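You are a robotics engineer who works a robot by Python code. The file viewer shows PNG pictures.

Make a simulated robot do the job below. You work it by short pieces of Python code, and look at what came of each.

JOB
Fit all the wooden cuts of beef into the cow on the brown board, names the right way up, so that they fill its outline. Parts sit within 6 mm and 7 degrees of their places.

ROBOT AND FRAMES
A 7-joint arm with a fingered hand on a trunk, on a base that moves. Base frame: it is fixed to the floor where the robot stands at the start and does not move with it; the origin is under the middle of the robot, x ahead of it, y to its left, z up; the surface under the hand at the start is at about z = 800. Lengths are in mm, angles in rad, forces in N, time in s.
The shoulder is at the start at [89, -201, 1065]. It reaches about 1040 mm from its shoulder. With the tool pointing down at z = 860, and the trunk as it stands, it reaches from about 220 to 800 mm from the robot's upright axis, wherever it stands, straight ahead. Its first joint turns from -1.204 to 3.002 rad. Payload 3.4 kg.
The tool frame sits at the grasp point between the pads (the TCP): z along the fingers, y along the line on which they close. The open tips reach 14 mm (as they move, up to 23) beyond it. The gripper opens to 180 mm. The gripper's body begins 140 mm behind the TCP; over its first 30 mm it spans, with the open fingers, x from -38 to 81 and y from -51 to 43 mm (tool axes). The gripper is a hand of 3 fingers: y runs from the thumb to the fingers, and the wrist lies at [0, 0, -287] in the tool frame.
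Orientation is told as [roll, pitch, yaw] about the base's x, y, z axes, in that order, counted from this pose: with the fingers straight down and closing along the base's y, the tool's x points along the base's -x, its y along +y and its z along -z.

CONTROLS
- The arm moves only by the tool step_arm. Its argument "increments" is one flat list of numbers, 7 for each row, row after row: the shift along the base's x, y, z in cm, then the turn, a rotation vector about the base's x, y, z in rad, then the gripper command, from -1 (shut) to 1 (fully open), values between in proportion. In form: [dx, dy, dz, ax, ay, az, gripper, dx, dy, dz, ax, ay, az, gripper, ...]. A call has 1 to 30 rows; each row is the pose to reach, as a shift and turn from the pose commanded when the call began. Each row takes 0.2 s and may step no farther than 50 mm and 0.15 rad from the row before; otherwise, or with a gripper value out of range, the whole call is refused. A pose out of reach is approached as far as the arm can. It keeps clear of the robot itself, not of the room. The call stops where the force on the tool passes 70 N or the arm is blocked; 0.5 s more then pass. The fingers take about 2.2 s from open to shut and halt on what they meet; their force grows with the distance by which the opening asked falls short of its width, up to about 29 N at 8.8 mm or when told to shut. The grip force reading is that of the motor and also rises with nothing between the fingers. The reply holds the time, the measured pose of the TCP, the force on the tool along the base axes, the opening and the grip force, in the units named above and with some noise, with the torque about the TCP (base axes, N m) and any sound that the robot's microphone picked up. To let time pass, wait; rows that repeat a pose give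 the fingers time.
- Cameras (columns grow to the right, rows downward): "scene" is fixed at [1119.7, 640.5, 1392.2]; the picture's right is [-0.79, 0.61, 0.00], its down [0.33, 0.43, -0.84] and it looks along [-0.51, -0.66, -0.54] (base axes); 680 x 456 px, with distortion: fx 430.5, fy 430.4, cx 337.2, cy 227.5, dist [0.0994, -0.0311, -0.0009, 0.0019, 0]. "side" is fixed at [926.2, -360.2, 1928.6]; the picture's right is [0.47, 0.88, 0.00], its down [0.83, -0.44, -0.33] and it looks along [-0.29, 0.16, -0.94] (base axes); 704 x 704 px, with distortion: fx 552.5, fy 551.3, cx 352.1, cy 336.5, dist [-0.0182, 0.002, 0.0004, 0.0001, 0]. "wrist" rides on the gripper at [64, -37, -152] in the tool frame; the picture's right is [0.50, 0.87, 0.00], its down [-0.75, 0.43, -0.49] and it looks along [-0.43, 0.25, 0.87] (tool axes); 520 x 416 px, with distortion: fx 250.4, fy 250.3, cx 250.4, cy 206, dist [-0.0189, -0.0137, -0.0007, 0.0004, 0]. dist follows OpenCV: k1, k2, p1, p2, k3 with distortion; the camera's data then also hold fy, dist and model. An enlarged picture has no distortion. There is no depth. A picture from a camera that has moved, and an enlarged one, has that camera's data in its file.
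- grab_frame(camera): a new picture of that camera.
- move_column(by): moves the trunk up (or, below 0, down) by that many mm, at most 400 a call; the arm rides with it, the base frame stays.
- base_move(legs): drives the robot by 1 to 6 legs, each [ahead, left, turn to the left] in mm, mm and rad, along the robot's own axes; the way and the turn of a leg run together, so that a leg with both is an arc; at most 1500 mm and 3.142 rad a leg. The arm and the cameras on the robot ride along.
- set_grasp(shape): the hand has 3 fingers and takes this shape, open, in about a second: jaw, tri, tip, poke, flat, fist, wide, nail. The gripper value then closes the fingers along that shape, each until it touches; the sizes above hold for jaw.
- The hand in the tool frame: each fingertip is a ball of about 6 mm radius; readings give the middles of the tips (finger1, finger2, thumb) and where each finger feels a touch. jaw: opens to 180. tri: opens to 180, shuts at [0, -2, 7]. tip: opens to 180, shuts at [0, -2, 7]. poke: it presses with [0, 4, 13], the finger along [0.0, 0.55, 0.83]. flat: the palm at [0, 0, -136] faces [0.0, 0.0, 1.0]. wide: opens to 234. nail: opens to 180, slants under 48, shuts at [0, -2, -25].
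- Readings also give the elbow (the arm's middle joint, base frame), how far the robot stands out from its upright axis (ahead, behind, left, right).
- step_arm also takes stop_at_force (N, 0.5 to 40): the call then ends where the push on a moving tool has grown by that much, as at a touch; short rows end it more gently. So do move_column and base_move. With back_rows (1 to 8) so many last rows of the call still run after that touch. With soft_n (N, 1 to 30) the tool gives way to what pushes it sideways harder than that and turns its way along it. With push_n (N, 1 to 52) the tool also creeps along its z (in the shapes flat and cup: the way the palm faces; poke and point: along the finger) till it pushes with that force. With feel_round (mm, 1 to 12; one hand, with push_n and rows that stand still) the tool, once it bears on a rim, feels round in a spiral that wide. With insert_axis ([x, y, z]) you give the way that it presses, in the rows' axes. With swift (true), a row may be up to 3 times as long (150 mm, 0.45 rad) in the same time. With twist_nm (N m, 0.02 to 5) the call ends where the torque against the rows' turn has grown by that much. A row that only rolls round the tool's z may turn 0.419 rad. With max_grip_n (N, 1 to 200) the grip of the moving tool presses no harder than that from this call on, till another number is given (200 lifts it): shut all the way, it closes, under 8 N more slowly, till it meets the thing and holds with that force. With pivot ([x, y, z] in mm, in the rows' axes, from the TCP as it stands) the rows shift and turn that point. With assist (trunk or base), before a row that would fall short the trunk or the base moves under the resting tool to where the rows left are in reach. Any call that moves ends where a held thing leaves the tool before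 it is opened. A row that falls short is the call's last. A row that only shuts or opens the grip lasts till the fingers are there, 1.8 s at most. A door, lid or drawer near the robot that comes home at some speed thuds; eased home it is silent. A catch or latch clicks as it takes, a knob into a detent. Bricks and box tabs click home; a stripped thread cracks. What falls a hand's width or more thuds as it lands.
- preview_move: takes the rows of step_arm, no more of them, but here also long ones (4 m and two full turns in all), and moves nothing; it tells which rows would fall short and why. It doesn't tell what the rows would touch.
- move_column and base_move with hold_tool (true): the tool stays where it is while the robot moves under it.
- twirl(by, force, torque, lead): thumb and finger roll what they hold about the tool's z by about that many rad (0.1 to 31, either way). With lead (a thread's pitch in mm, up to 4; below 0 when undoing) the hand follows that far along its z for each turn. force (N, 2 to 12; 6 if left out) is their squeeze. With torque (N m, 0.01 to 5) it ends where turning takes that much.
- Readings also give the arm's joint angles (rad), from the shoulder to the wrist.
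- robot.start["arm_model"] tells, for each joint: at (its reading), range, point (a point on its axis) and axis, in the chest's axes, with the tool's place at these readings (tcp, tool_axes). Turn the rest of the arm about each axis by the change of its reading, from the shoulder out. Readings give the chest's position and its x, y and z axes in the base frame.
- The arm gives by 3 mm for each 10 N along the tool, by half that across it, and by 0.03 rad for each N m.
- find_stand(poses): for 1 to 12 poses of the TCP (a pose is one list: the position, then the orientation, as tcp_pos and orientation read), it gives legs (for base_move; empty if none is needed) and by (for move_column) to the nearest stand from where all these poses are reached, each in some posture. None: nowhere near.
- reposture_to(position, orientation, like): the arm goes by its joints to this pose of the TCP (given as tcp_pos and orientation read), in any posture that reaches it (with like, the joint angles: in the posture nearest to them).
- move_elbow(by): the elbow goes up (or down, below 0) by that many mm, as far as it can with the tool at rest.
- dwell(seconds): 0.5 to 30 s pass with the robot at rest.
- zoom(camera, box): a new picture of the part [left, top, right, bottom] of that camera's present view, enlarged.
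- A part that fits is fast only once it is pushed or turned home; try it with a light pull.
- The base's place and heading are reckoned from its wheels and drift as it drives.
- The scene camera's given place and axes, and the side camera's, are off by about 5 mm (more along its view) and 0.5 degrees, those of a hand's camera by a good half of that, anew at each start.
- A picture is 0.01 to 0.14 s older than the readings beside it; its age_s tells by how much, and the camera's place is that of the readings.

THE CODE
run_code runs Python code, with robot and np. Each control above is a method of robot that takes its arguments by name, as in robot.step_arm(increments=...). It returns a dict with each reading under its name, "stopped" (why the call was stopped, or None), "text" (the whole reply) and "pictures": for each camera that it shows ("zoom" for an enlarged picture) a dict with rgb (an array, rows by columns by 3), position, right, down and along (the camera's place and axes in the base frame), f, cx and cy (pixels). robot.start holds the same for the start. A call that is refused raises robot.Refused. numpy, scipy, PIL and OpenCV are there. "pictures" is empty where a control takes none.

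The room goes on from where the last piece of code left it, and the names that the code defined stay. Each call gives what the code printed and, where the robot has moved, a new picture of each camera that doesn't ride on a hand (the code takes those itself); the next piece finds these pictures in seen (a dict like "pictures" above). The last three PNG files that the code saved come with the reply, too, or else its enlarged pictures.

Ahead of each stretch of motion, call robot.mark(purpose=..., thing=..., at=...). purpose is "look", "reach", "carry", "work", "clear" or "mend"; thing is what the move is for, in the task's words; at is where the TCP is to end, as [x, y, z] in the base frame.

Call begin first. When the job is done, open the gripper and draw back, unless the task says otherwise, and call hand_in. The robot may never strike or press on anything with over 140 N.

Request:
begin()

```text
The code runs in /workdir/runs/start0.
time_s: 0.0
tcp_pos: [331.8, -405.1, 1101.4]
orientation: [-0.001, 0.001, 0.0]
contact_force: [0.1, -0.6, 0.1]
torque: [0.0, 0.02, 0.01]
opening: 179.8
grip_force: 0.0
shape: jaw
fingertips: [[83.6, 48.5, 7.3], [-82.9, 47.9, 6.8], [0.3, -95.3, 7.9]]
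joint angles: [0.723, 2.442, -0.241, 1.892, -0.735, 1.663, 1.6]
elbow: [-21.2, -455.0, 1335.8]
trunk travel left (down, up): [-175.0, 367.0]
robot x, y, heading: [-4.4, -0.7, 0.007]
stands out: [425.0, 255.0, 237.0, 546.0]
chest position: [71.4, -6.5, 1069.3]
chest axes: [[0.9727, 0.0012, -0.2322], [0.0, 1.0, 0.0052], [0.2322, -0.0051, 0.9727]]
at 0 s; pictures: scene, side
```

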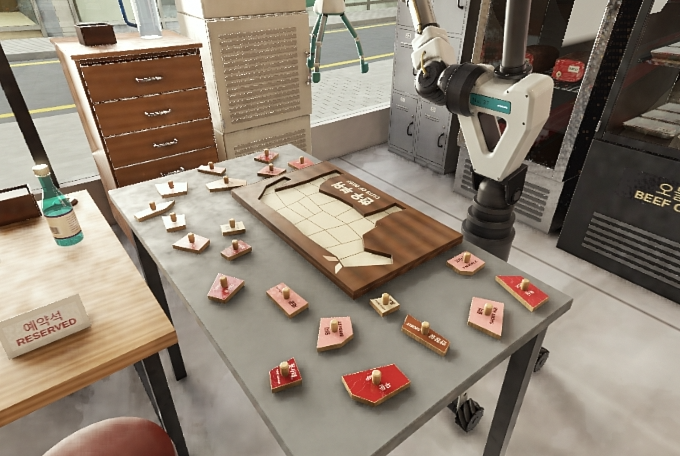

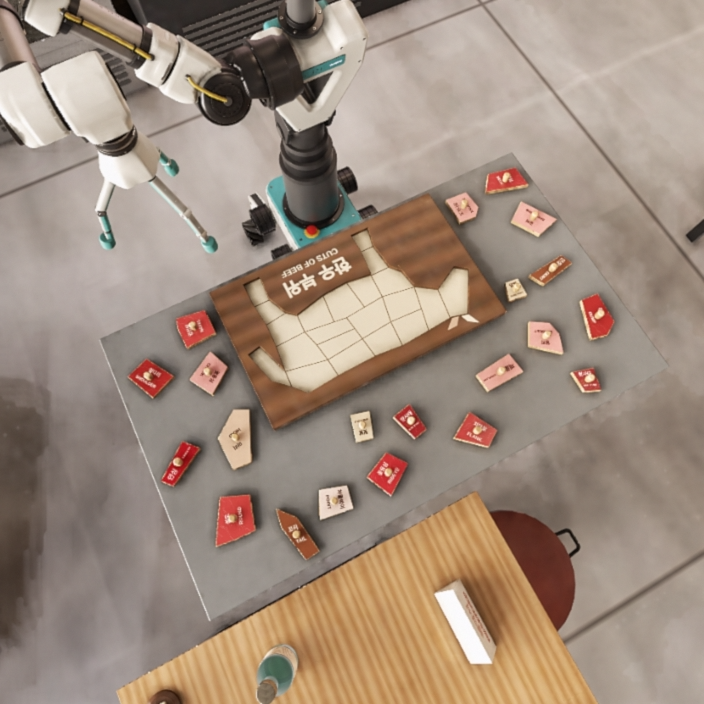

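```python
import numpy as np, cv2, pickle
from PIL import Image
print(robot.start.keys())
for k,v in robot.start.items():
    if k not in('pictures','text'): print(k,v)
for c,p in robot.start['pictures'].items():
    print(c,{k:(v if k!='rgb' else v.shape) for k,v in p.items()})
r=robot.zoom(camera='side',box=[200,180,520,440])
print(r['text'])
p=r['pictures']['zoom']
print({k:(v if k!='rgb' else v.shape) for k,v in p.items()})
```

```text
dict_keys(['stopped', 'text', 'time_s', 'tcp_pos', 'orientation', 'contact_force', 'torque', 'opening', 'grip_force', 'shape', 'fingertips', 'joint angles', 'elbow', 'trunk travel left (down, up)', 'robot x, y, heading', 'stands out', 'chest position', 'chest axes', 'pictures', 'arm_model'])
stopped None
time_s 0.0
tcp_pos [331.8, -405.1, 1101.4]
orientation [-0.001, 0.001, 0.0]
contact_force [0.1, -0.6, 0.1]
torque [0.0, 0.02, 0.01]
opening 179.8
grip_force 0.0
shape jaw
fingertips [[83.6, 48.5, 7.3], [-82.9, 47.9, 6.8], [0.3, -95.3, 7.9]]
joint angles [0.723, 2.442, -0.241, 1.892, -0.735, 1.663, 1.6]
elbow [-21.2, -455.0, 1335.8]
trunk travel left (down, up) [-175.0, 367.0]
robot x, y, heading [-4.4, -0.7, 0.007]
stands out [425.0, 255.0, 237.0, 546.0]
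chest position [71.4, -6.5, 1069.3]
chest axes [[0.9727, 0.0012, -0.2322], [0.0, 1.0, 0.0052], [0.2322, -0.0051, 0.9727]]
arm_model {'at': [0.72292, 2.44154, -0.24033, 1.89124, -0.73478, 1.6633, 1.60099], 'range': [[-1.15192, 2.96706], [-0.40143, 2.56563], [-2.56563, 2.56563], [0.03491, 2.51327], [-2.86234, 2.86234], [-2.00713, 2.00713], [-3.00197, 3.00197]], 'point': [[17.5, -120.5, 0.8], [17.4, -195.4, 1.2], [-41.3, -269.4, 67.7], [-151.5, -447.7, 239.8], [-51.0, -465.6, 299.2], [175.8, -391.9, 375.9], [188.6, -392.4, 322.4]], 'axis': [[-0.0012, -1.0, 0.0051], [-0.7485, -0.0025, -0.6631], [-0.5079, -0.6408, 0.5757], [-0.236, 0.7463, 0.6224], [0.9463, 0.0307, 0.3219], [-0.0269, 0.9995, -0.0165], [0.2335, -0.0098, -0.9723]], 'slides': [False, False, False, False, False, False, False], 'tcp': [242.8, -394.7, 96.6], 'tool_axes': [[-0.9724, 0.0002, -0.2335], [0.0025, 1.0, -0.0095], [0.2335, -0.0098, -0.9723]]}
scene {'position': array([1119.7,  640.5, 1392.2]), 'right': array([-0.7907,  0.6123,  0.    ]), 'down': array([ 0.3323,  0.4291, -0.8399]), 'along': array([-0.5143, -0.6641, -0.5427]), 'f': 430.5, 'cx': 337.2, 'cy': 227.5, 'fy': 430.4, 'dist': array([ 0.0994, -0.0311, -0.0009,  0.0019,  0.    ]), 'model': 'radial', 'age_s': 0.038, 'rgb': (456, 680, 3)}
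wrist {'position': array([ 266.7, -443.5, 1253.4]), 'right': array([-5.00e-01,  8.66e-01,  6.00e-04]), 'down': array([0.7545, 0.4353, 0.4911]), 'along': array([ 0.425 ,  0.246 , -0.8711]), 'f': 250.4, 'cx': 250.4, 'cy': 206.0, 'fy': 250.3, 'dist': array([-0.0189, -0.0137, -0.0007,  0.0004,  0.    ]), 'model': 'radial', 'age_s': 0.033, 'rgb': (416, 520, 3)}
side {'position': array([ 926.2, -360.2, 1928.6]), 'right': array([0.4714, 0.8819, 0.    ]), 'down': array([ 0.832 , -0.4447, -0.3316]), 'along': array([-0.2924,  0.1563, -0.9434]), 'f': 552.5, 'cx': 352.1, 'cy': 336.5, 'fy': 551.3, 'dist': array([-0.0182,  0.002 ,  0.0004,  0.0001,  0.    ]), 'model': 'radial', 'age_s': 0.027, 'rgb': (704, 704, 3)}
2.19 times; it has an f, cx and cy of its own
{'position': array([ 926.2, -360.2, 1928.6]), 'right': array([0.4714, 0.8819, 0.    ]), 'down': array([ 0.832 , -0.4447, -0.3316]), 'along': array([-0.2924,  0.1563, -0.9434]), 'f': 1211.8, 'cx': 334.5, 'cy': 410.5, 'age_s': 0.027, 'rgb': (704, 704, 3)}
at 0 s; pictures: 002_zoom.png
```

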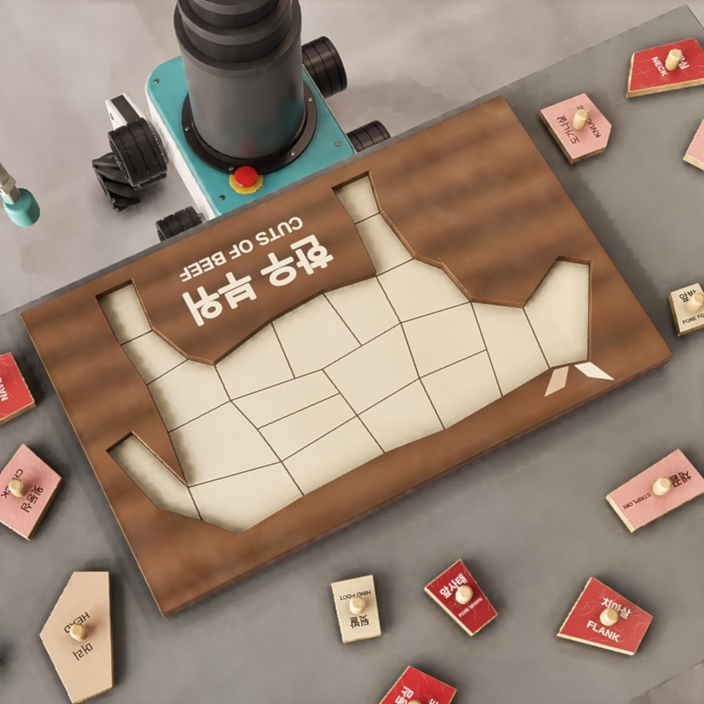

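```python
import os
def proj(p,X):
    X=np.asarray(X,float)
    d=X-p['position']
    z=d@p['along']; x=(d@p['right'])/z; y=(d@p['down'])/z
    if 'dist' in p and p['dist'] is not None:
        k1,k2,p1,p2,k3=p['dist']
        r2=x*x+y*y
        s=1+k1*r2+k2*r2*r2+k3*r2**3
        x,y=x*s+2*p1*x*y+p2*(r2+2*x*x), y*s+p1*(r2+2*y*y)+2*p2*x*y
    return np.stack([p['f']*x+p['cx'],p.get('fy',p['f'])*y+p['cy']],-1)
def ray(p,uv):
    uv=np.asarray(uv,float)
    x=(uv[...,0]-p['cx'])/p['f']; y=(uv[...,1]-p['cy'])/p.get('fy',p['f'])
    if 'dist' in p and p['dist'] is not None:
        k1,k2,p1,p2,k3=p['dist']; x0,y0=x.copy(),y.copy()
        for _ in range(20):
            r2=x*x+y*y; s=1+k1*r2+k2*r2*r2+k3*r2**3
            x,y=(x0-(2*p1*x*y+p2*(r2+2*x*x)))/s,(y0-(p1*(r2+2*y*y)+2*p2*x*y))/s
    return x[...,None]*p['right']+y[...,None]*p['down']+p['along']
def onz(p,uv,z):
    d=ray(p,uv); t=(z-p['position'][2])/d[...,2]
    return p['position']+t[...,None]*d
def tiles(cam,x0,y0,x1,y1,w,h,ov=8):
    T=[]
    for yy in np.arange(y0,y1-ov,h-ov):
        for xx in np.arange(x0,x1-ov,w-ov):
            W,H=(704,704) if cam=='side' else (680,456)
            xx_=min(xx,W-w); yy_=min(yy,H-h)
            T.append(robot.zoom(camera=cam,box=[int(xx_),int(yy_),int(xx_+w),int(yy_+h)])['pictures']['zoom'])
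    return T
import time
t=time.time()
Tside=tiles('side',90,140,680,630,118,118)
print(len(Tside),time.time()-t, Tside[0]['f'],Tside[0]['rgb'].shape)
Tscene=tiles('scene',100,135,580,420,114,76)
print(len(Tscene),time.time()-t, Tscene[0]['f'],Tscene[0]['rgb'].shape)
pickle.dump((Tside,Tscene),open('tiles0.pkl','wb'))
def ortho(T,z,xr,yr,s):
    # picture: columns = -y (robot's right is right), rows = -x (ahead is up)
    xs=np.arange(xr[1],xr[0],-s); ys=np.arange(yr[1],yr[0],-s)
    X,Y=np.meshgrid(xs,ys,indexing='ij')
    P=np.stack([X,Y,np.full_like(X,z)],-1)
    acc=np.zeros(X.shape+(3,),np.float32); ws=np.zeros(X.shape,np.float32)
    for p in T:
        H,W=p['rgb'].shape[:2]
        cs=proj(p,P[::max(1,len(xs)//30),::max(1,len(ys)//30)])
        if cs[...,0].max()<-100 or cs[...,0].min()>W+100 or cs[...,1].max()<-100 or cs[...,1].min()>H+100: continue
        uv=proj(p,P).astype(np.float32)
        w=np.clip(np.minimum(np.minimum(uv[...,0]-1,W-2-uv[...,0]),np.minimum(uv[...,1]-1,H-2-uv[...,1])),0,20)
        if w.max()<=0: continue
        im=cv2.remap(np.ascontiguousarray(p['rgb']),uv[...,0],uv[...,1],cv2.INTER_LINEAR)
        acc+=im*w[...,None]; ws+=w
    return (acc/np.maximum(ws,1e-6)[...,None]).astype(np.uint8)
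def save(n,im): Image.fromarray(im).save(n)
o=ortho(Tside,808,(200,950),(-650,600),0.8)
save('o_side.png',o)
o2=ortho(Tscene,808,(200,950),(-650,600),0.8)
save('o_scene.png',o2)
```

```text
30 44.93596005439758 3254.9 (704, 704, 3)
25 71.90980005264282 2598.7 (455, 680, 3)
at 0 s; pictures: o_side.png, o_scene.png
```

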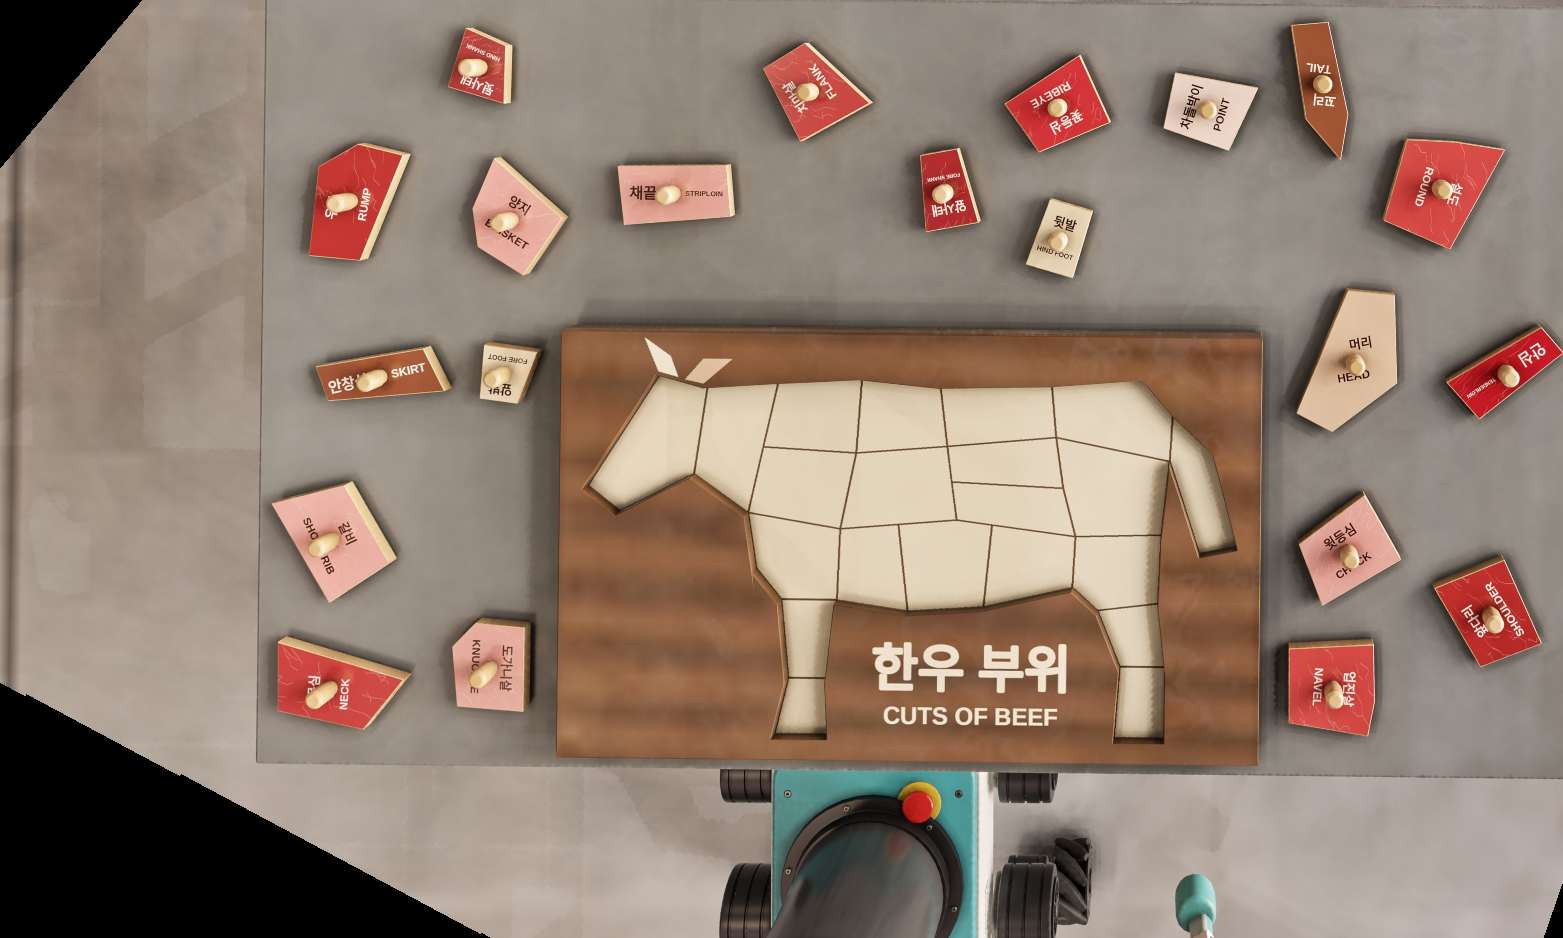

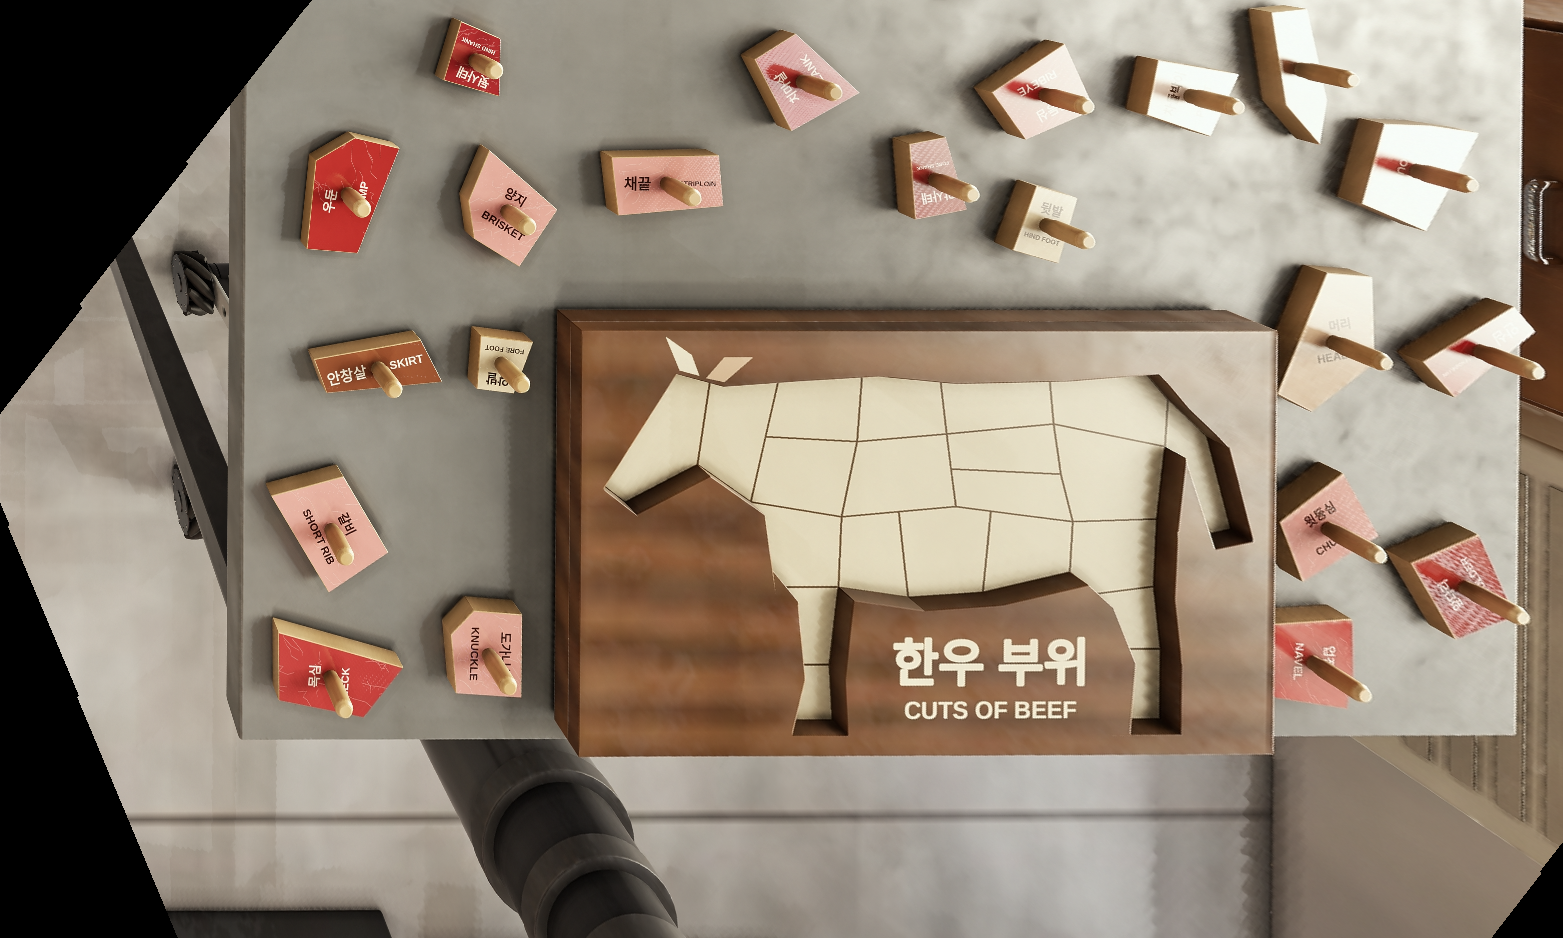

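```python
r=robot.grab_frame(camera='wrist'); print(r['text'])
W0=r['pictures']['wrist']; 
save('w0.png',cv2.resize(W0['rgb'],None,fx=2,fy=2,interpolation=cv2.INTER_CUBIC))
print({k:(v if k!='rgb' else v.shape) for k,v in W0.items()})
Fs=robot.zoom(camera='side',box=[80,130,230,280])['pictures']['zoom']
Fc=robot.zoom(camera='scene',box=[270,0,420,100])['pictures']['zoom']
save('fs.png',Fs['rgb']); save('fc.png',Fc['rgb'])
```

```text
taken
{'position': array([ 266.7, -443.5, 1253.4]), 'right': array([-5.00e-01,  8.66e-01,  6.00e-04]), 'down': array([0.7545, 0.4353, 0.4911]), 'along': array([ 0.425 ,  0.246 , -0.8711]), 'f': 250.4, 'cx': 250.4, 'cy': 206.0, 'fy': 250.3, 'dist': array([-0.0189, -0.0137, -0.0007,  0.0004,  0.    ]), 'model': 'radial', 'age_s': 0.033, 'rgb': (416, 520, 3)}
at 0 s; pictures: w0.png, fs.png, fc.png
```

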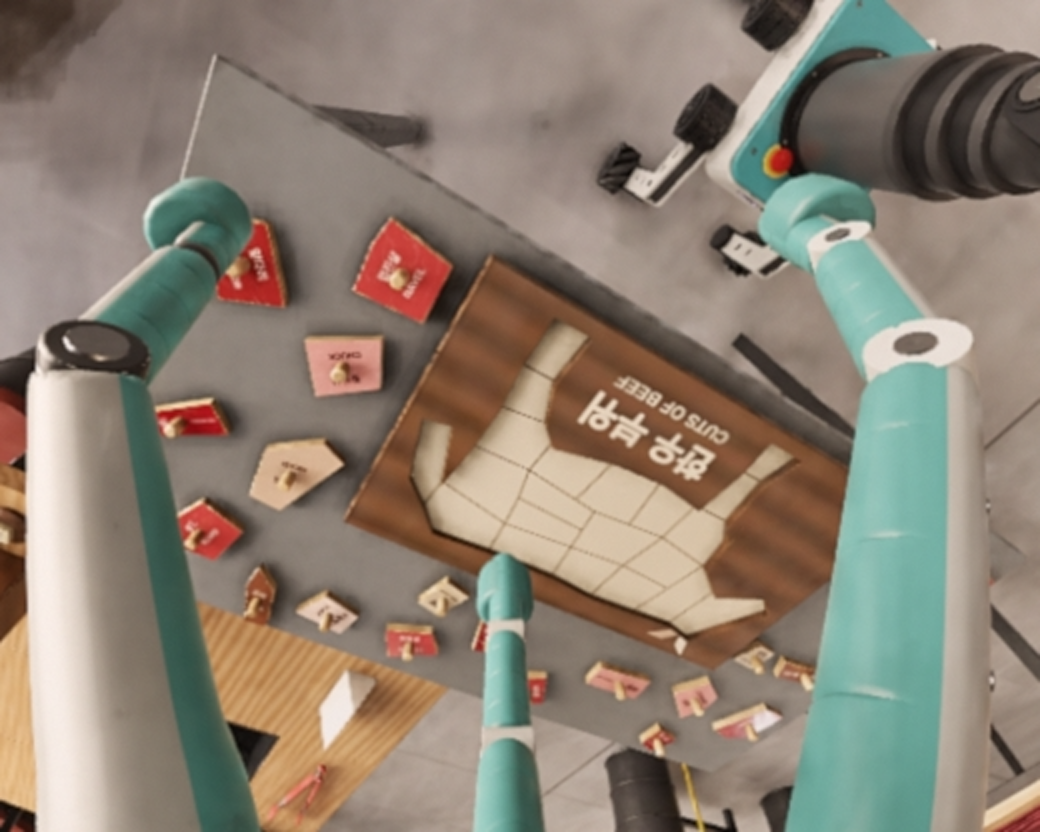

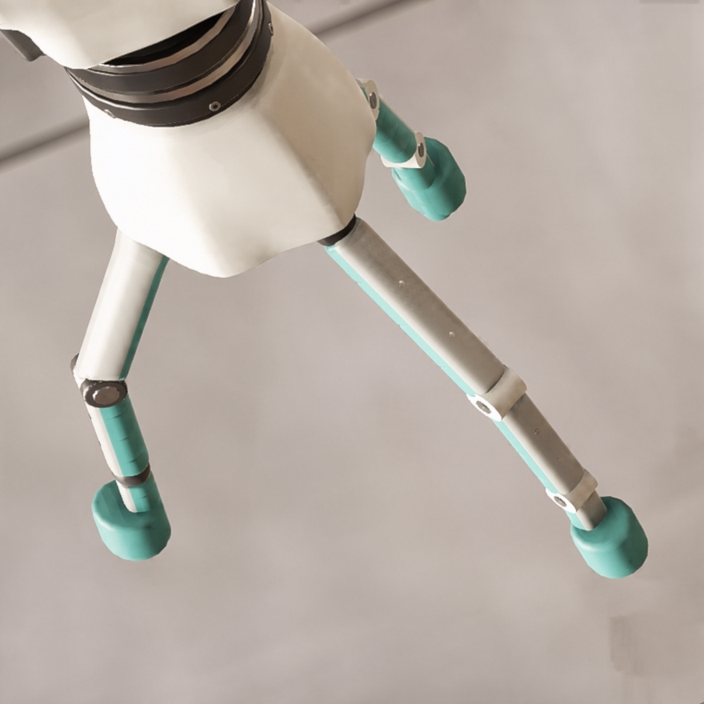

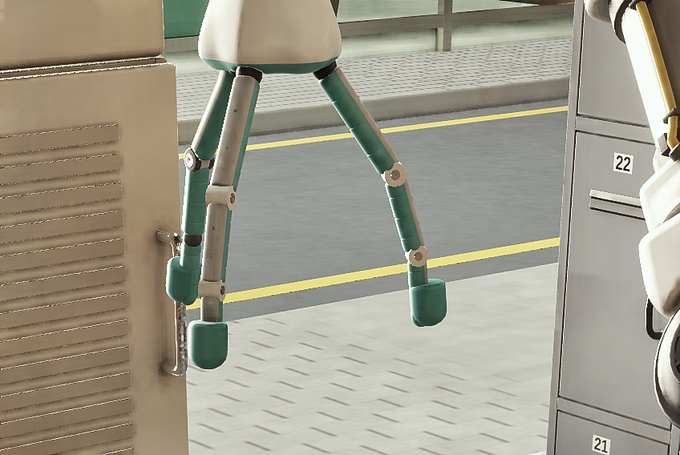

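```python
def wtiles(x0,y0,x1,y1,w=110,h=88,ov=6):
    T=[]
    for yy in np.arange(y0,y1-ov,h-ov):
        for xx in np.arange(x0,x1-ov,w-ov):
            xx_=min(xx,520-w); yy_=min(yy,416-h)
            T.append(robot.zoom(camera='wrist',box=[int(xx_),int(yy_),int(xx_+w),int(yy_+h)])['pictures']['zoom'])
    return T
Tw0=wtiles(75,95,420,385)
print(len(Tw0),Tw0[0]['f'],Tw0[0]['rgb'].shape, [np.round(t['position'],1) for t in Tw0[:4]])
pickle.dump(Tw0,open('tilesw0.pkl','wb'))
o3=ortho(Tw0,808,(200,950),(-650,600),0.8)
save('o_w0.png',o3)
a=robot.zoom(camera='scene',box=[330,345,430,412])['pictures']['zoom']; save('a.png',a['rgb'])
b=robot.zoom(camera='scene',box=[310,225,424,301])['pictures']['zoom']; save('b.png',b['rgb'])
```

```text
16 1146.0 (417, 520, 3) [array([ 266.7, -443.5, 1253.4]), array([ 266.7, -443.5, 1253.4]), array([ 266.7, -443.5, 1253.4]), array([ 266.7, -443.5, 1253.4])]
at 0 s; pictures: o_w0.png, a.png, b.png
```

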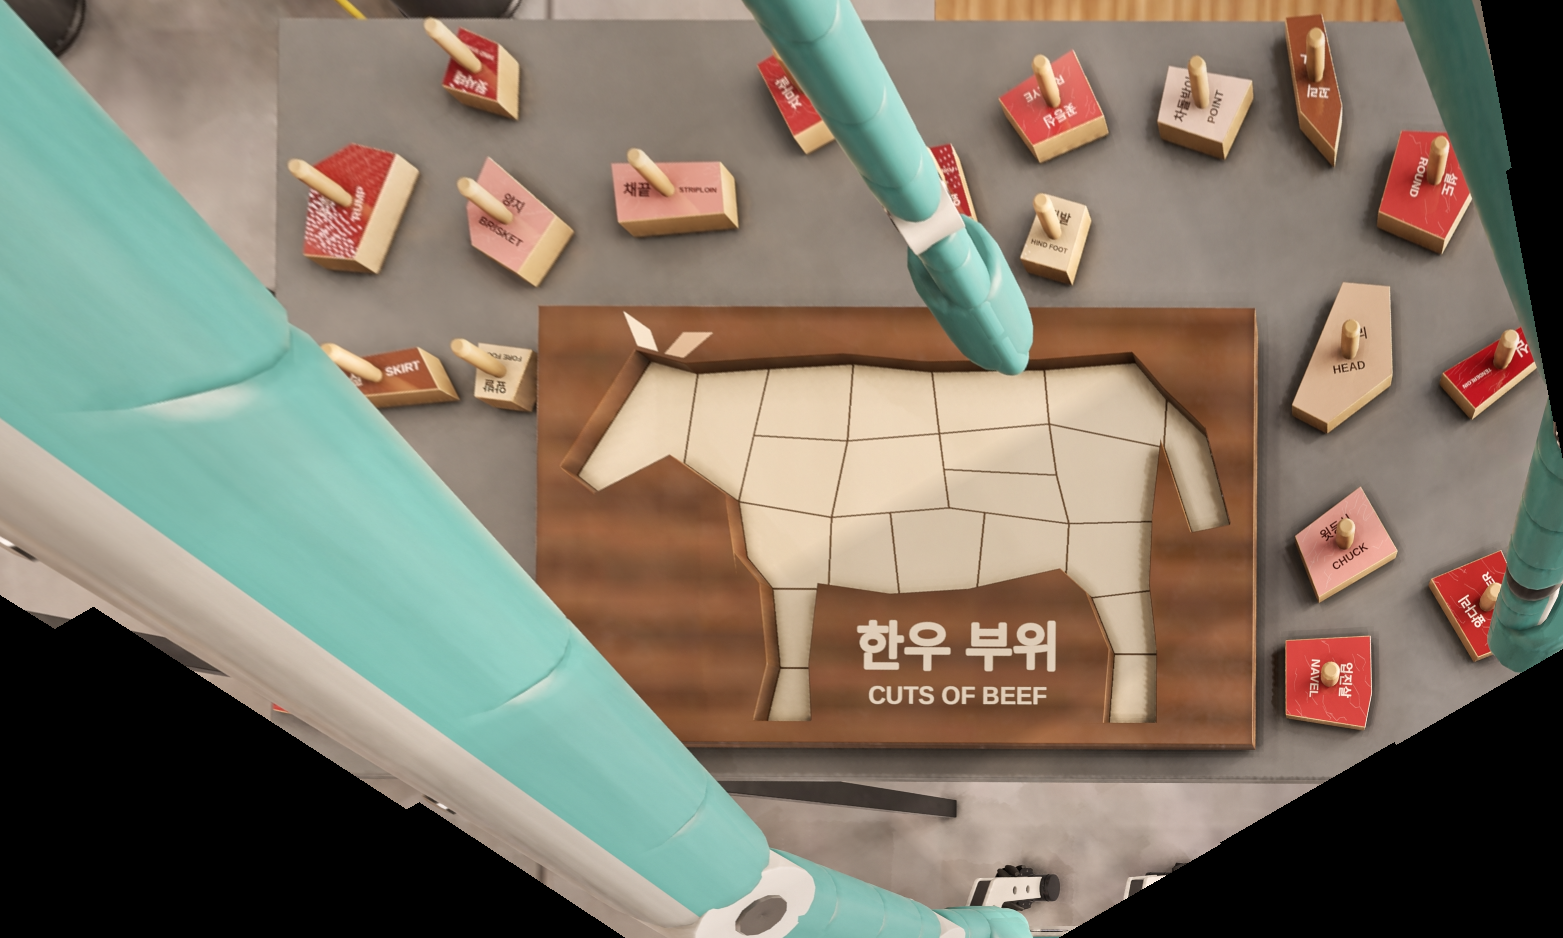

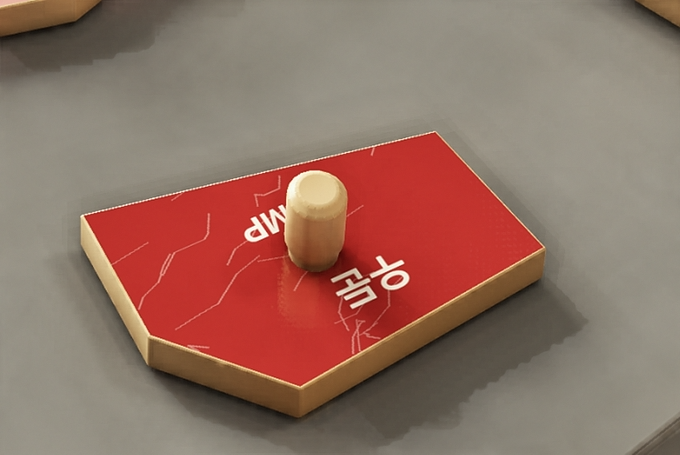

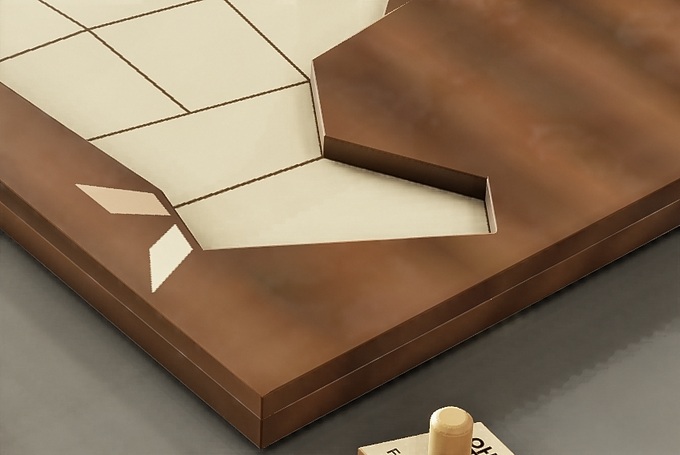

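```python
ob=ortho(Tside,808,(330,700),(-420,170),0.35)
save('ob.png',ob); print(ob.shape)
```

```text
(1058, 1686, 3)
at 0 s; pictures: ob.png
```

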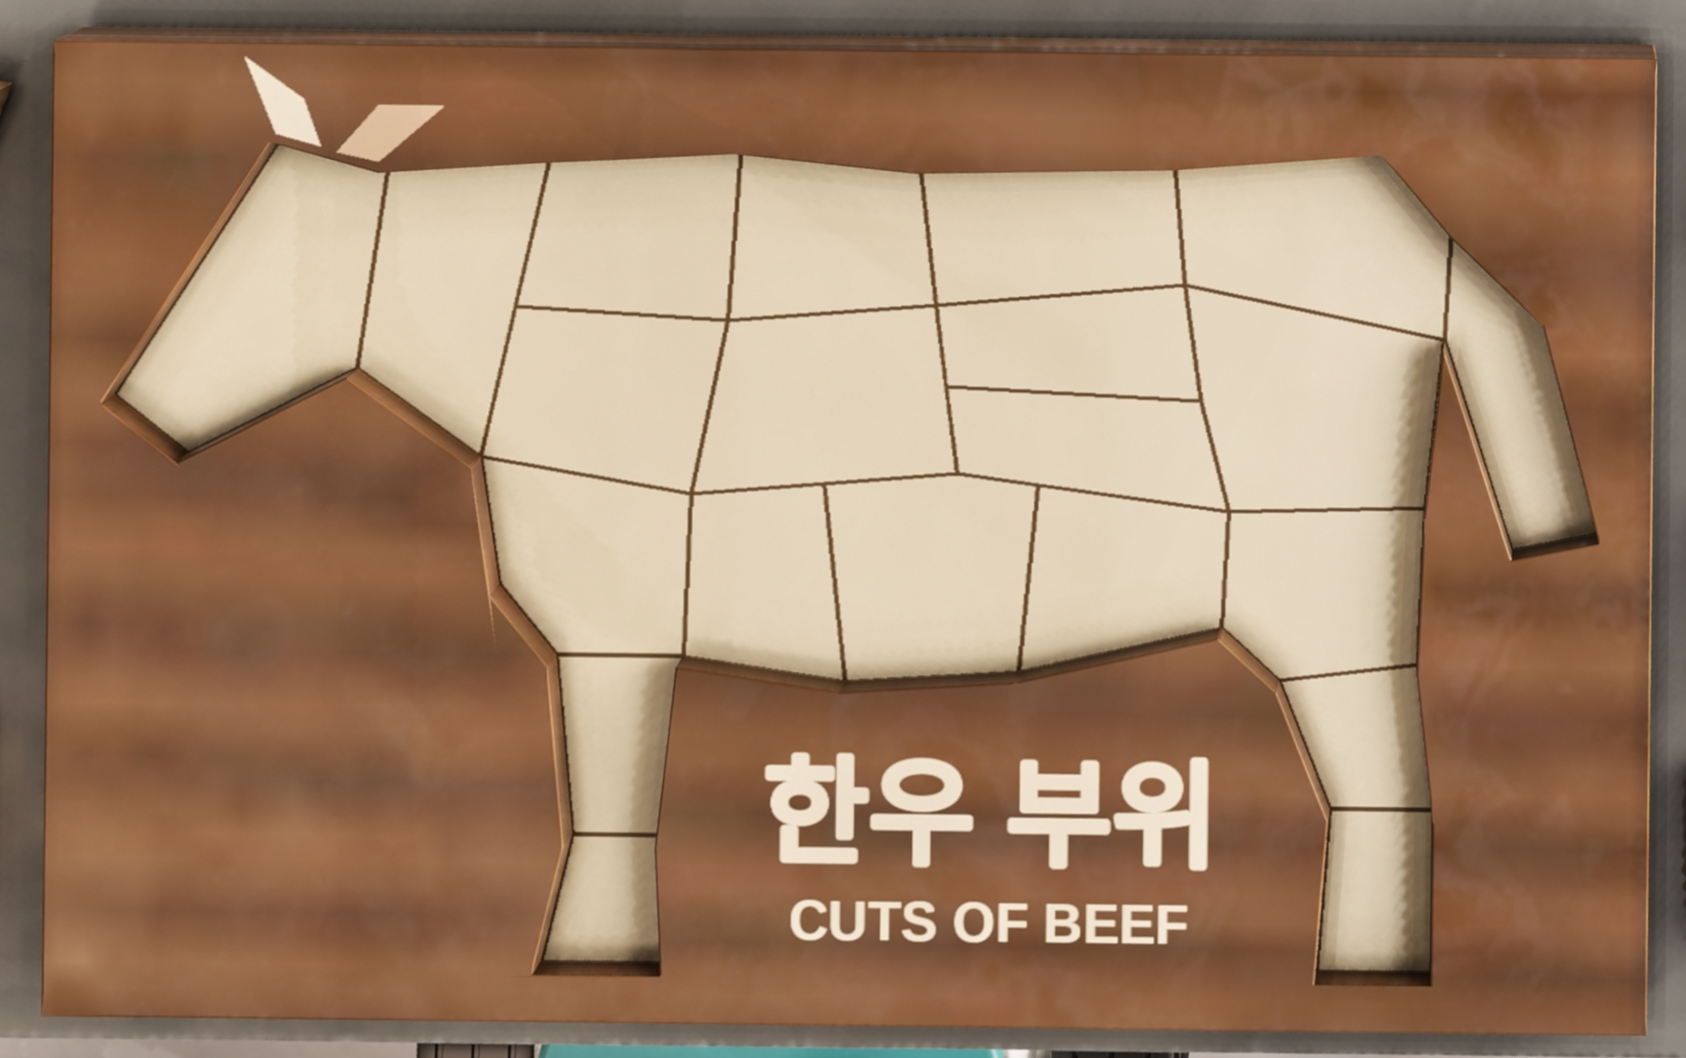

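```python
from scipy.spatial.transform import Rotation as Rot
from scipy.optimize import least_squares
def pose_of(p): return np.array(p['position'],float), Rot.from_matrix(np.stack([p['right'],p['down'],p['along']],1)).as_matrix()
def corr(pos,R,c):  # correction in camera axes: c[:3] shift mm, c[3:] rotvec
    return pos+R@c[:3], R@Rot.from_rotvec(c[3:]).as_matrix()
def withpose(T,pos,R):
    return [dict(t,position=pos,right=R[:,0],down=R[:,1],along=R[:,2]) for t in T]
def o8(c,r): return np.array([600-0*0+0,0,0])*0+np.array([950-0.8*r,600-0.8*c,808.])
def nrm(pos,R,P):
    d=(np.asarray(P,float)-pos)@R; return d[...,:2]/d[...,2:3]
def hit(pos,R,n,z):
    n=np.asarray(n,float); d=np.concatenate([n,np.ones(n.shape[:-1]+(1,))],-1)@R.T
    return pos+d*((z-pos[2])/d[...,2])[...,None]
views={'side':Tside,'scene':Tscene,'w0':Tw0}
nom={k:pose_of(v[0]) for k,v in views.items()}
pts=[ # level, side, scene, wrist
('f',(764,447),(766,436),(754,435)),('f',(856,453),(857,441),(847,440)),('f',(948,446),(947,434),(940,433)),
('f',(1057,438),(1054,424),(1049,424)),('f',(841,529),(842,516),(832,516)),('f',(957,520),(956,506),(949,508)),('f',(1075,537),(1072,521),(1069,523)),
('b',(563,332),(582,331),(539,306)),('b',(1262,338),(1277,330),(1255,308)),('b',(1258,765),(1274,753),(1254,744)),('b',(557,756),(580,755),None),('b',(645,337),(666,337),(623,311)),
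('p',(624,225),(618,215),(617,220)),('p',(309,256),(308,250),(304,258)),('p',(1005,104),(992,88),(1000,95)),('p',(1297,413),(1281,398),(1293,408)),
('p',(1369,736),(1347,708),(1365,727)),('p',(278,714),(279,704),None),('p',(1504,150),(1478,133),None),('p',(1323,605),(1302,581),(1319,597)),('p',(764,69),(753,55),(757,65))]
def res0(v):
    r=[]; zs=dict(zip('fbp',v[18:21]))
    for i,k in enumerate(views):
        c=v[6*i:6*i+6]; s=(5,0.009) if i<2 else (2.5,0.004)
        r+=list(c[:3]/s[0])+list(c[3:]/s[1])
    for q in pts:
        H=[]
        for i,k in enumerate(views):
            if q[1+i] is None: continue
            n=nrm(*nom[k],o8(*q[1+i])); H.append(hit(*corr(*nom[k],v[6*i:6*i+6]),n,zs[q[0]])[:2])
        H=np.array(H); r+=list((H-H.mean(0)).ravel()/0.7)
    return np.array(r)
s0=least_squares(res0,np.r_[np.zeros(18),812,822,812],loss='soft_l1',x_scale=np.r_[[1,1,1,.001,.001,.001]*3,1,1,1])
np.set_printoptions(precision=3,suppress=True,linewidth=160)
print(s0.x[:18].reshape(3,6),s0.x[18:]); print(np.round(s0.fun[18:]*0.7,1))
C={k:s0.x[6*i:6*i+6] for i,k in enumerate(views)}
def V(k): return withpose(views[k],*corr(*nom[k],C[k]))
zf,zb,zp=s0.x[18:]
save('pl.png',ortho(V('side'),zp,(340,950),(130,420),0.4))
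save('pt.png',ortho(V('side'),zp,(700,960),(-630,140),0.4))
save('pr.png',ortho(V('side'),zp,(340,860),(-680,-400),0.4))
```

```text
[[ 1.074 -2.308  0.525 -0.004  0.002 -0.003]
 [ 1.399 -1.5   -0.396  0.007  0.001  0.004]
 [-0.921  0.055  0.507 -0.003 -0.001  0.002]] [817.736 827.617 812.565]
[-0.2 -0.1  0.2  0.  -0.   0.1 -0.3  0.1 -0.  -0.1  0.3  0.   0.2 -0.  -0.4  0.2  0.2 -0.2 -0.1 -0.2 -0.1 -0.1  0.2  0.3 -0.5 -0.1  0.1  0.1  0.5 -0.   0.1
 -0.1  0.3  0.1 -0.4 -0.  -0.4  0.1  0.1  0.2  0.3 -0.4  0.  -0.5  0.2  0.5 -0.2  0.   0.3  0.2 -0.1 -0.1 -0.2 -0.1  0.   0.6  0.4  0.  -0.4 -0.6 -0.2  0.1
  0.2 -0.1  0.6  0.1 -0.7 -0.6  0.1  0.4 -0.3 -0.2 -0.6 -0.3  0.8  0.4  1.4  0.8  0.2 -0.6 -1.6 -0.1 -1.7  0.4  0.9  0.3  0.8 -0.7  2.2  1.  -1.9 -1.8 -0.3
  0.8 -0.2 -0.6  0.1  0.   0.1  0.5  0.4  0.  -0.4 -0.   0.3 -0.1 -0.3  0.1  0.1 -0.4  0.   0.4 -0.2  0.1 -1.  -0.7  2.   1.  -1.  -0.4]
at 0 s; pictures: pl.png, pt.png, pr.png
```

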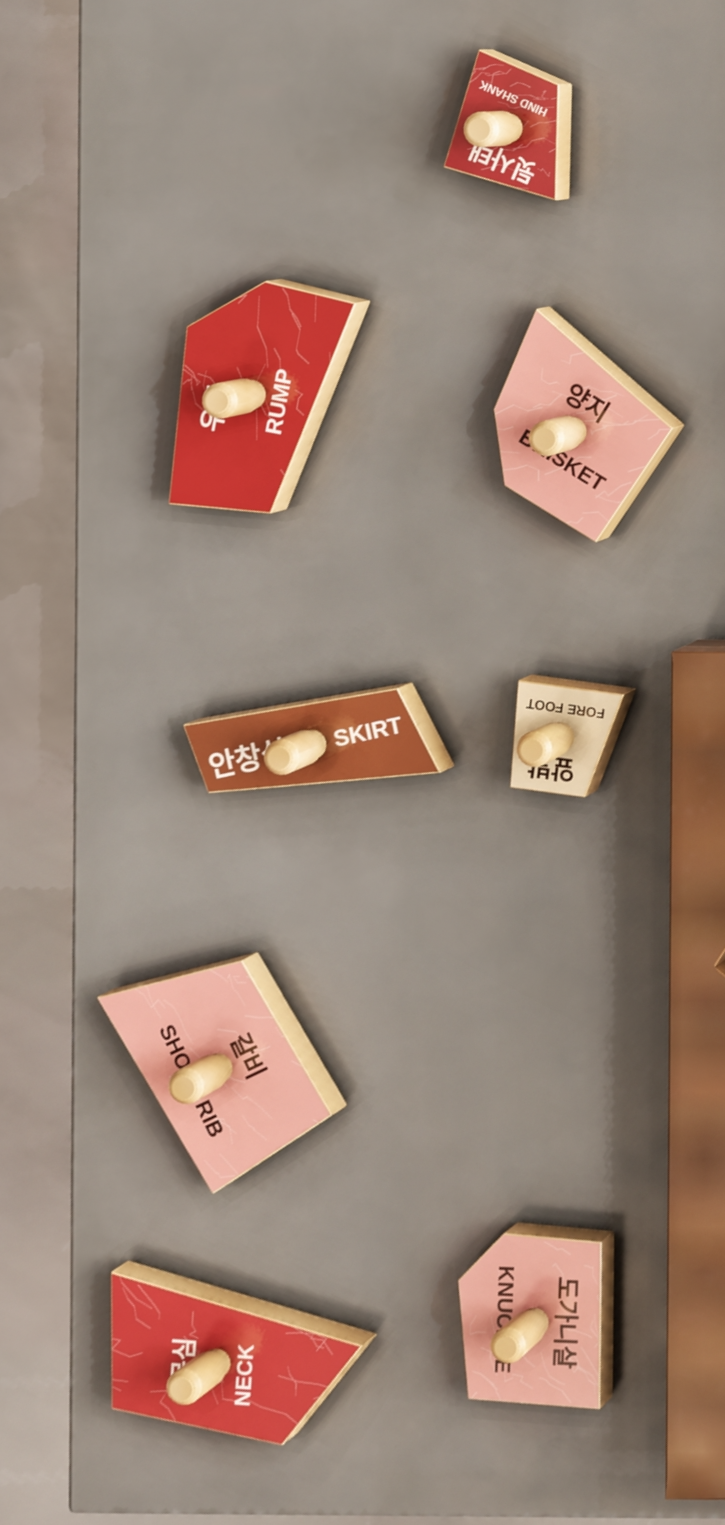

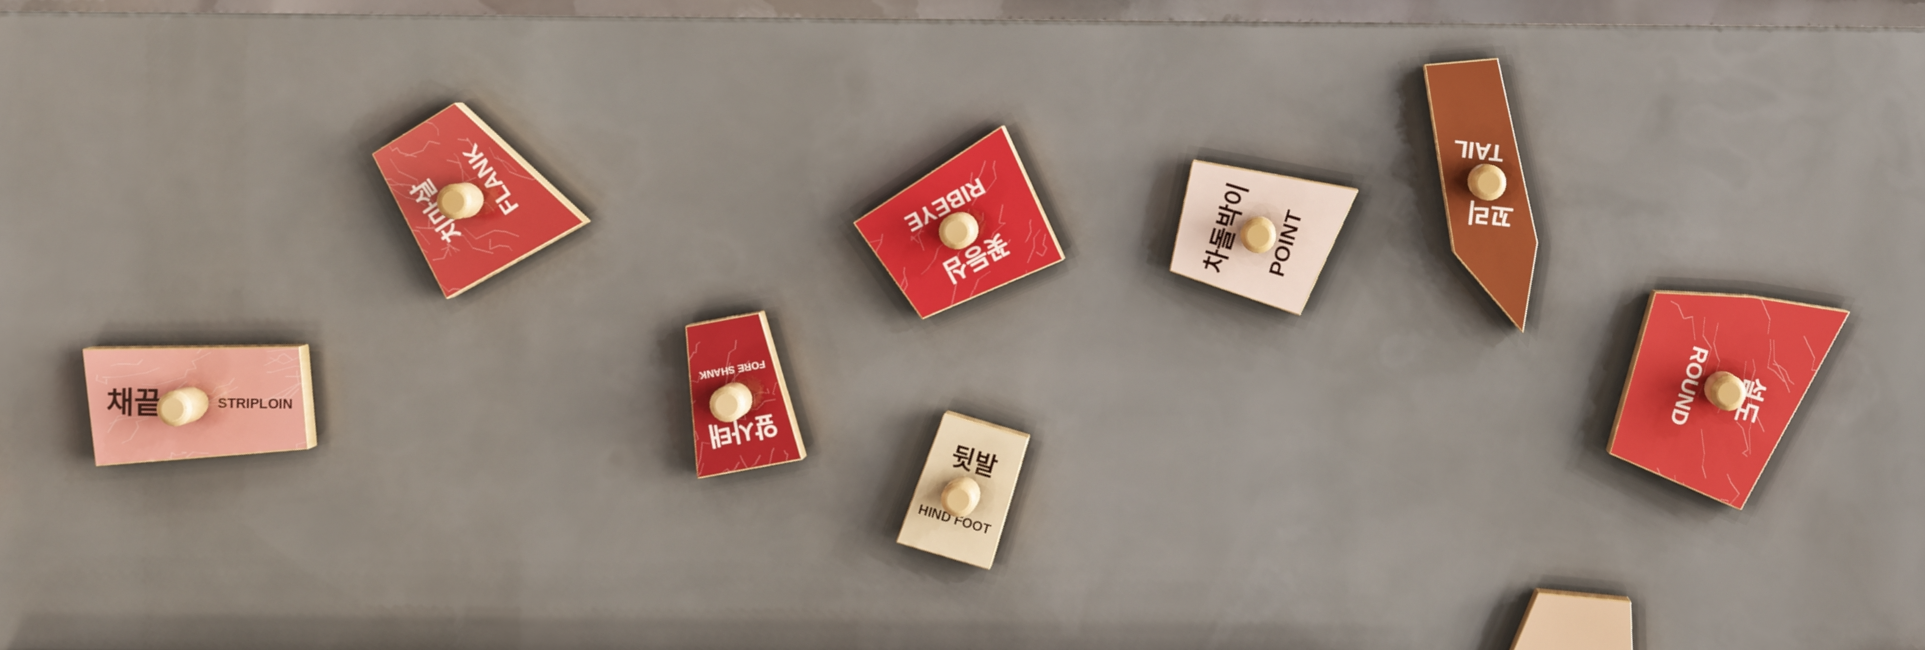

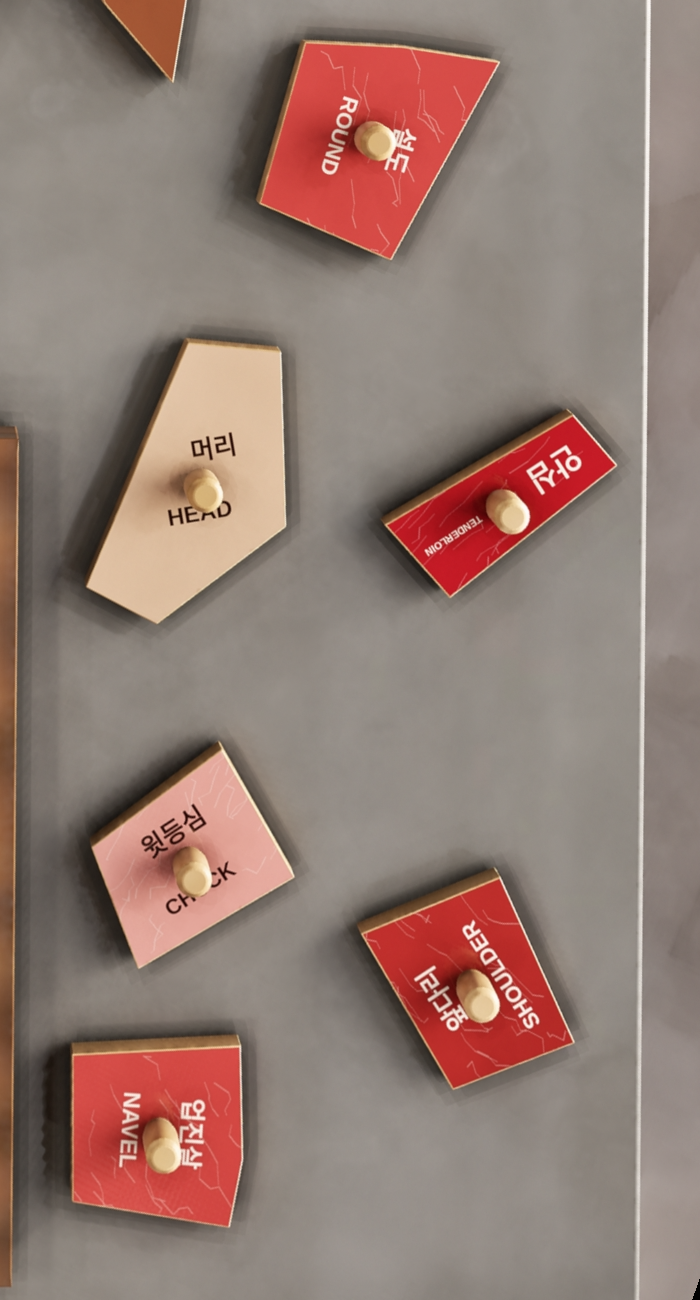

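```python
from scipy.ndimage import gaussian_filter1d, map_coordinates
def sample(T,P):
    P=np.asarray(P,float); sh=P.shape[:-1]; Q=P.reshape(-1,3)
    out=np.full((len(Q),3),np.nan,np.float32); best=np.zeros(len(Q))
    for p in T:
        H,W=p['rgb'].shape[:2]
        uv=proj(p,Q)
        w=np.minimum(np.minimum(uv[:,0],W-1-uv[:,0]),np.minimum(uv[:,1],H-1-uv[:,1]))
        m=w>best
        if not m.any(): continue
        u=uv[m]
        out[m]=np.stack([map_coordinates(p['rgb'][...,c],[u[:,1],u[:,0]],order=1,output=np.float32) for c in range(3)],-1)
        best[m]=w[m]
    return out.reshape(sh+(3,))
def profiles(T,A,B,w,step=2.0,margin=3.0,ds=0.1,avg=(-0.6,0,0.6)):
    A=np.asarray(A,float);B=np.asarray(B,float);L=np.linalg.norm(B-A);t=(B-A)/L
    n=np.array([-t[1],t[0],0.]); n/=np.linalg.norm(n)
    s=np.arange(margin,L-margin+1e-6,step); d=np.arange(-w,w+1e-6,ds)
    P=A+s[:,None,None]*t+d[None,:,None]*n
    I=np.mean([sample(T,P+a*t) for a in avg],0)
    return A+s[:,None]*t,n,d,I
def ridge_pts(T,A,B,w=2.5,**k):
    P0,n,d,I=profiles(T,A,B,w,**k); out=[]
    for p,i in zip(P0,I):
        if np.isnan(i).any(): continue
        g=i.mean(1); l,r_=g[:4].mean(),g[-4:].mean()
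        if min(l,r_)<110 or abs(l-r_)>25 or i[:4,0].mean()<i[:4,1].mean() or i[-4:,0].mean()<i[-4:,1].mean(): continue
        dk=np.linspace(l,r_,len(g))-g
        if dk.max()<35: continue
        ww=np.clip(dk-0.3*dk.max(),0,None); out.append(p+n*(ww@d/ww.sum()))
    return np.array(out).reshape(-1,3)
def step_pts(T,A,B,w=2.0,test=None,minc=25,sig=2.5,**k):
    P0,n,d,I=profiles(T,A,B,w,**k); out=[]
    for p,i in zip(P0,I):
        if np.isnan(i).any(): continue
        if test is not None and not test(i[:4].mean(0),i[-4:].mean(0)): continue
        g=np.linalg.norm(gaussian_filter1d(i,sig,axis=0,order=1,mode='nearest'),axis=1)
        j=g.argmax()
        if j<3 or j>len(g)-4 or g[j]*sig*2.5<minc: continue
        lo=j;hi=j
        while lo>0 and g[lo-1]>0.6*g[j]: lo-=1
        while hi<len(g)-1 and g[hi+1]>0.6*g[j]: hi+=1
        ww=g[lo:hi+1]-0.6*g[j]; out.append(p+n*(ww@d[lo:hi+1]/ww.sum()))
    return np.array(out).reshape(-1,3)
OUT=dict(H0=(272,142),A1=(381,171),A2=(546,163),A3=(738,154),A4=(919,173),A5=(1175,170),A6=(1383,156),A7=(1452,238),T1=(1546,327),T2=(1599,544),T3=(1512,560),B6=(1443,350),D7=(1425,518),E7=(1418,675),F4=(1433,820),G4=(1431,985),G3=(1314,984),F3=(1326,820),E6=(1278,691),E5=(1218,640),E4=(1017,682),E3=(842,692),E2=(679,668),F2=(655,846),G2=(660,976),G1=(532,974),F1=(564,845),E1=(549,665),E0=(490,595),D1=(473,468),B1=(349,379),H2=(178,463),H1=(101,402))
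INN=dict(B2=(517,306),B3=(728,320),B4=(937,305),B5=(1186,285),C1=(947,386),C2=(1200,401),D2=(692,493),D3=(825,484),D4=(958,473),D5=(1038,486),D6=(1229,511))
CELLS=dict(head='H0 A1 B1 H2 H1',neck='A1 A2 D1 B1',chuck='A2 A3 B3 B2',ribeye='A3 A4 B4 B3',striploin='A4 A5 B5 B4',rump='A5 A6 A7 B6 B5',tail='A7 T1 T2 T3 B6',shoulder='B2 B3 D2 D1',shortrib='B3 B4 D4 D2',tenderloin='B4 B5 C2 C1',skirt='C1 C2 D6 D4',round='B5 B6 D7 D6 C2',brisket='D1 D2 E2 E1 E0',point='D2 D3 E3 E2',navel='D3 D4 D5 E4 E3',flank='D5 D6 E5 E4',knuckle='D6 D7 E7 E6 E5',foreshank='E1 E2 F2 F1',forefoot='F1 F2 G2 G1',hindshank='E6 E7 F4 F3',hindfoot='F3 F4 G4 G3')
CELLS={k:v.split() for k,v in CELLS.items()}
def from_ob(px,z): return hit(*corr(*nom['side'],C['side']),nrm(*nom['side'],[700-.35*px[1],170-.35*px[0],808]),z)[:2]
VX={k:from_ob(v,zb) for k,v in OUT.items()}; VX.update({k:from_ob(v,zf) for k,v in INN.items()})
ok=list(OUT); OE=[(ok[i],ok[(i+1)%len(ok)]) for i in range(len(ok))]
IE=[tuple(e.split('-')) for e in 'A1-B1 A2-B2 B2-D1 A3-B3 A4-B4 A5-B5 A7-B6 B2-B3 B3-B4 B4-B5 B5-B6 B3-D2 B4-C1 C1-D4 B5-C2 C2-D6 C1-C2 D1-D2 D2-D3 D3-D4 D4-D5 D5-D6 D6-D7 D2-E2 D3-E3 D5-E4 D6-E5 E1-E2 F1-F2 E6-E7 F3-F4'.split()]
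def P3(v,z): return np.array([v[0],v[1],z])
BC=[from_ob(p,zb) for p in [(55,41),(1657,60),(1646,1034),(42,1015)]]
def measure_board(T,VX,zf,zb,wr=2.5,ws=2.0):
    pos,R=pose_of(T[0]); M=[]
    for a,b in IE:
        q=ridge_pts(T,P3(VX[a],zf),P3(VX[b],zf),w=wr,margin=4)
        if len(q)>=3: M.append(('f',a,b,nrm(pos,R,q)))
    for a,b in OE:
        A,B=P3(VX[a],zb),P3(VX[b],zb); t=B-A; n=np.array([-t[1],t[0],0])/np.linalg.norm(t)  # n points outward
        if (pos-(A+B)/2)@n/(pos[2]-zb)<0.12: continue
        q=step_pts(T,A,B,w=ws,test=lambda i,o:i.mean()>o.mean()+35 and o[0]>o[1]+10 and i[0]>i[1])
        if len(q)>=3: M.append(('b',a,b,nrm(pos,R,q)))
    return M
MB={k:measure_board(V(k),VX,zf,zb) for k in views}
for k in MB: print(k,len(MB[k]),sum(len(m[3]) for m in MB[k]))
print([e for e in OE if not any(m[1:3]==e for k in MB for m in MB[k])])
```

```text
side 37 899
scene 45 1034
w0 41 919
[('A6', 'A7'), ('A7', 'T1'), ('T1', 'T2'), ('T3', 'B6'), ('D7', 'E7'), ('E7', 'F4'), ('F4', 'G4'), ('D1', 'B1'), ('H2', 'H1')]
at 0 s; pictures: none, as the robot has not moved
```

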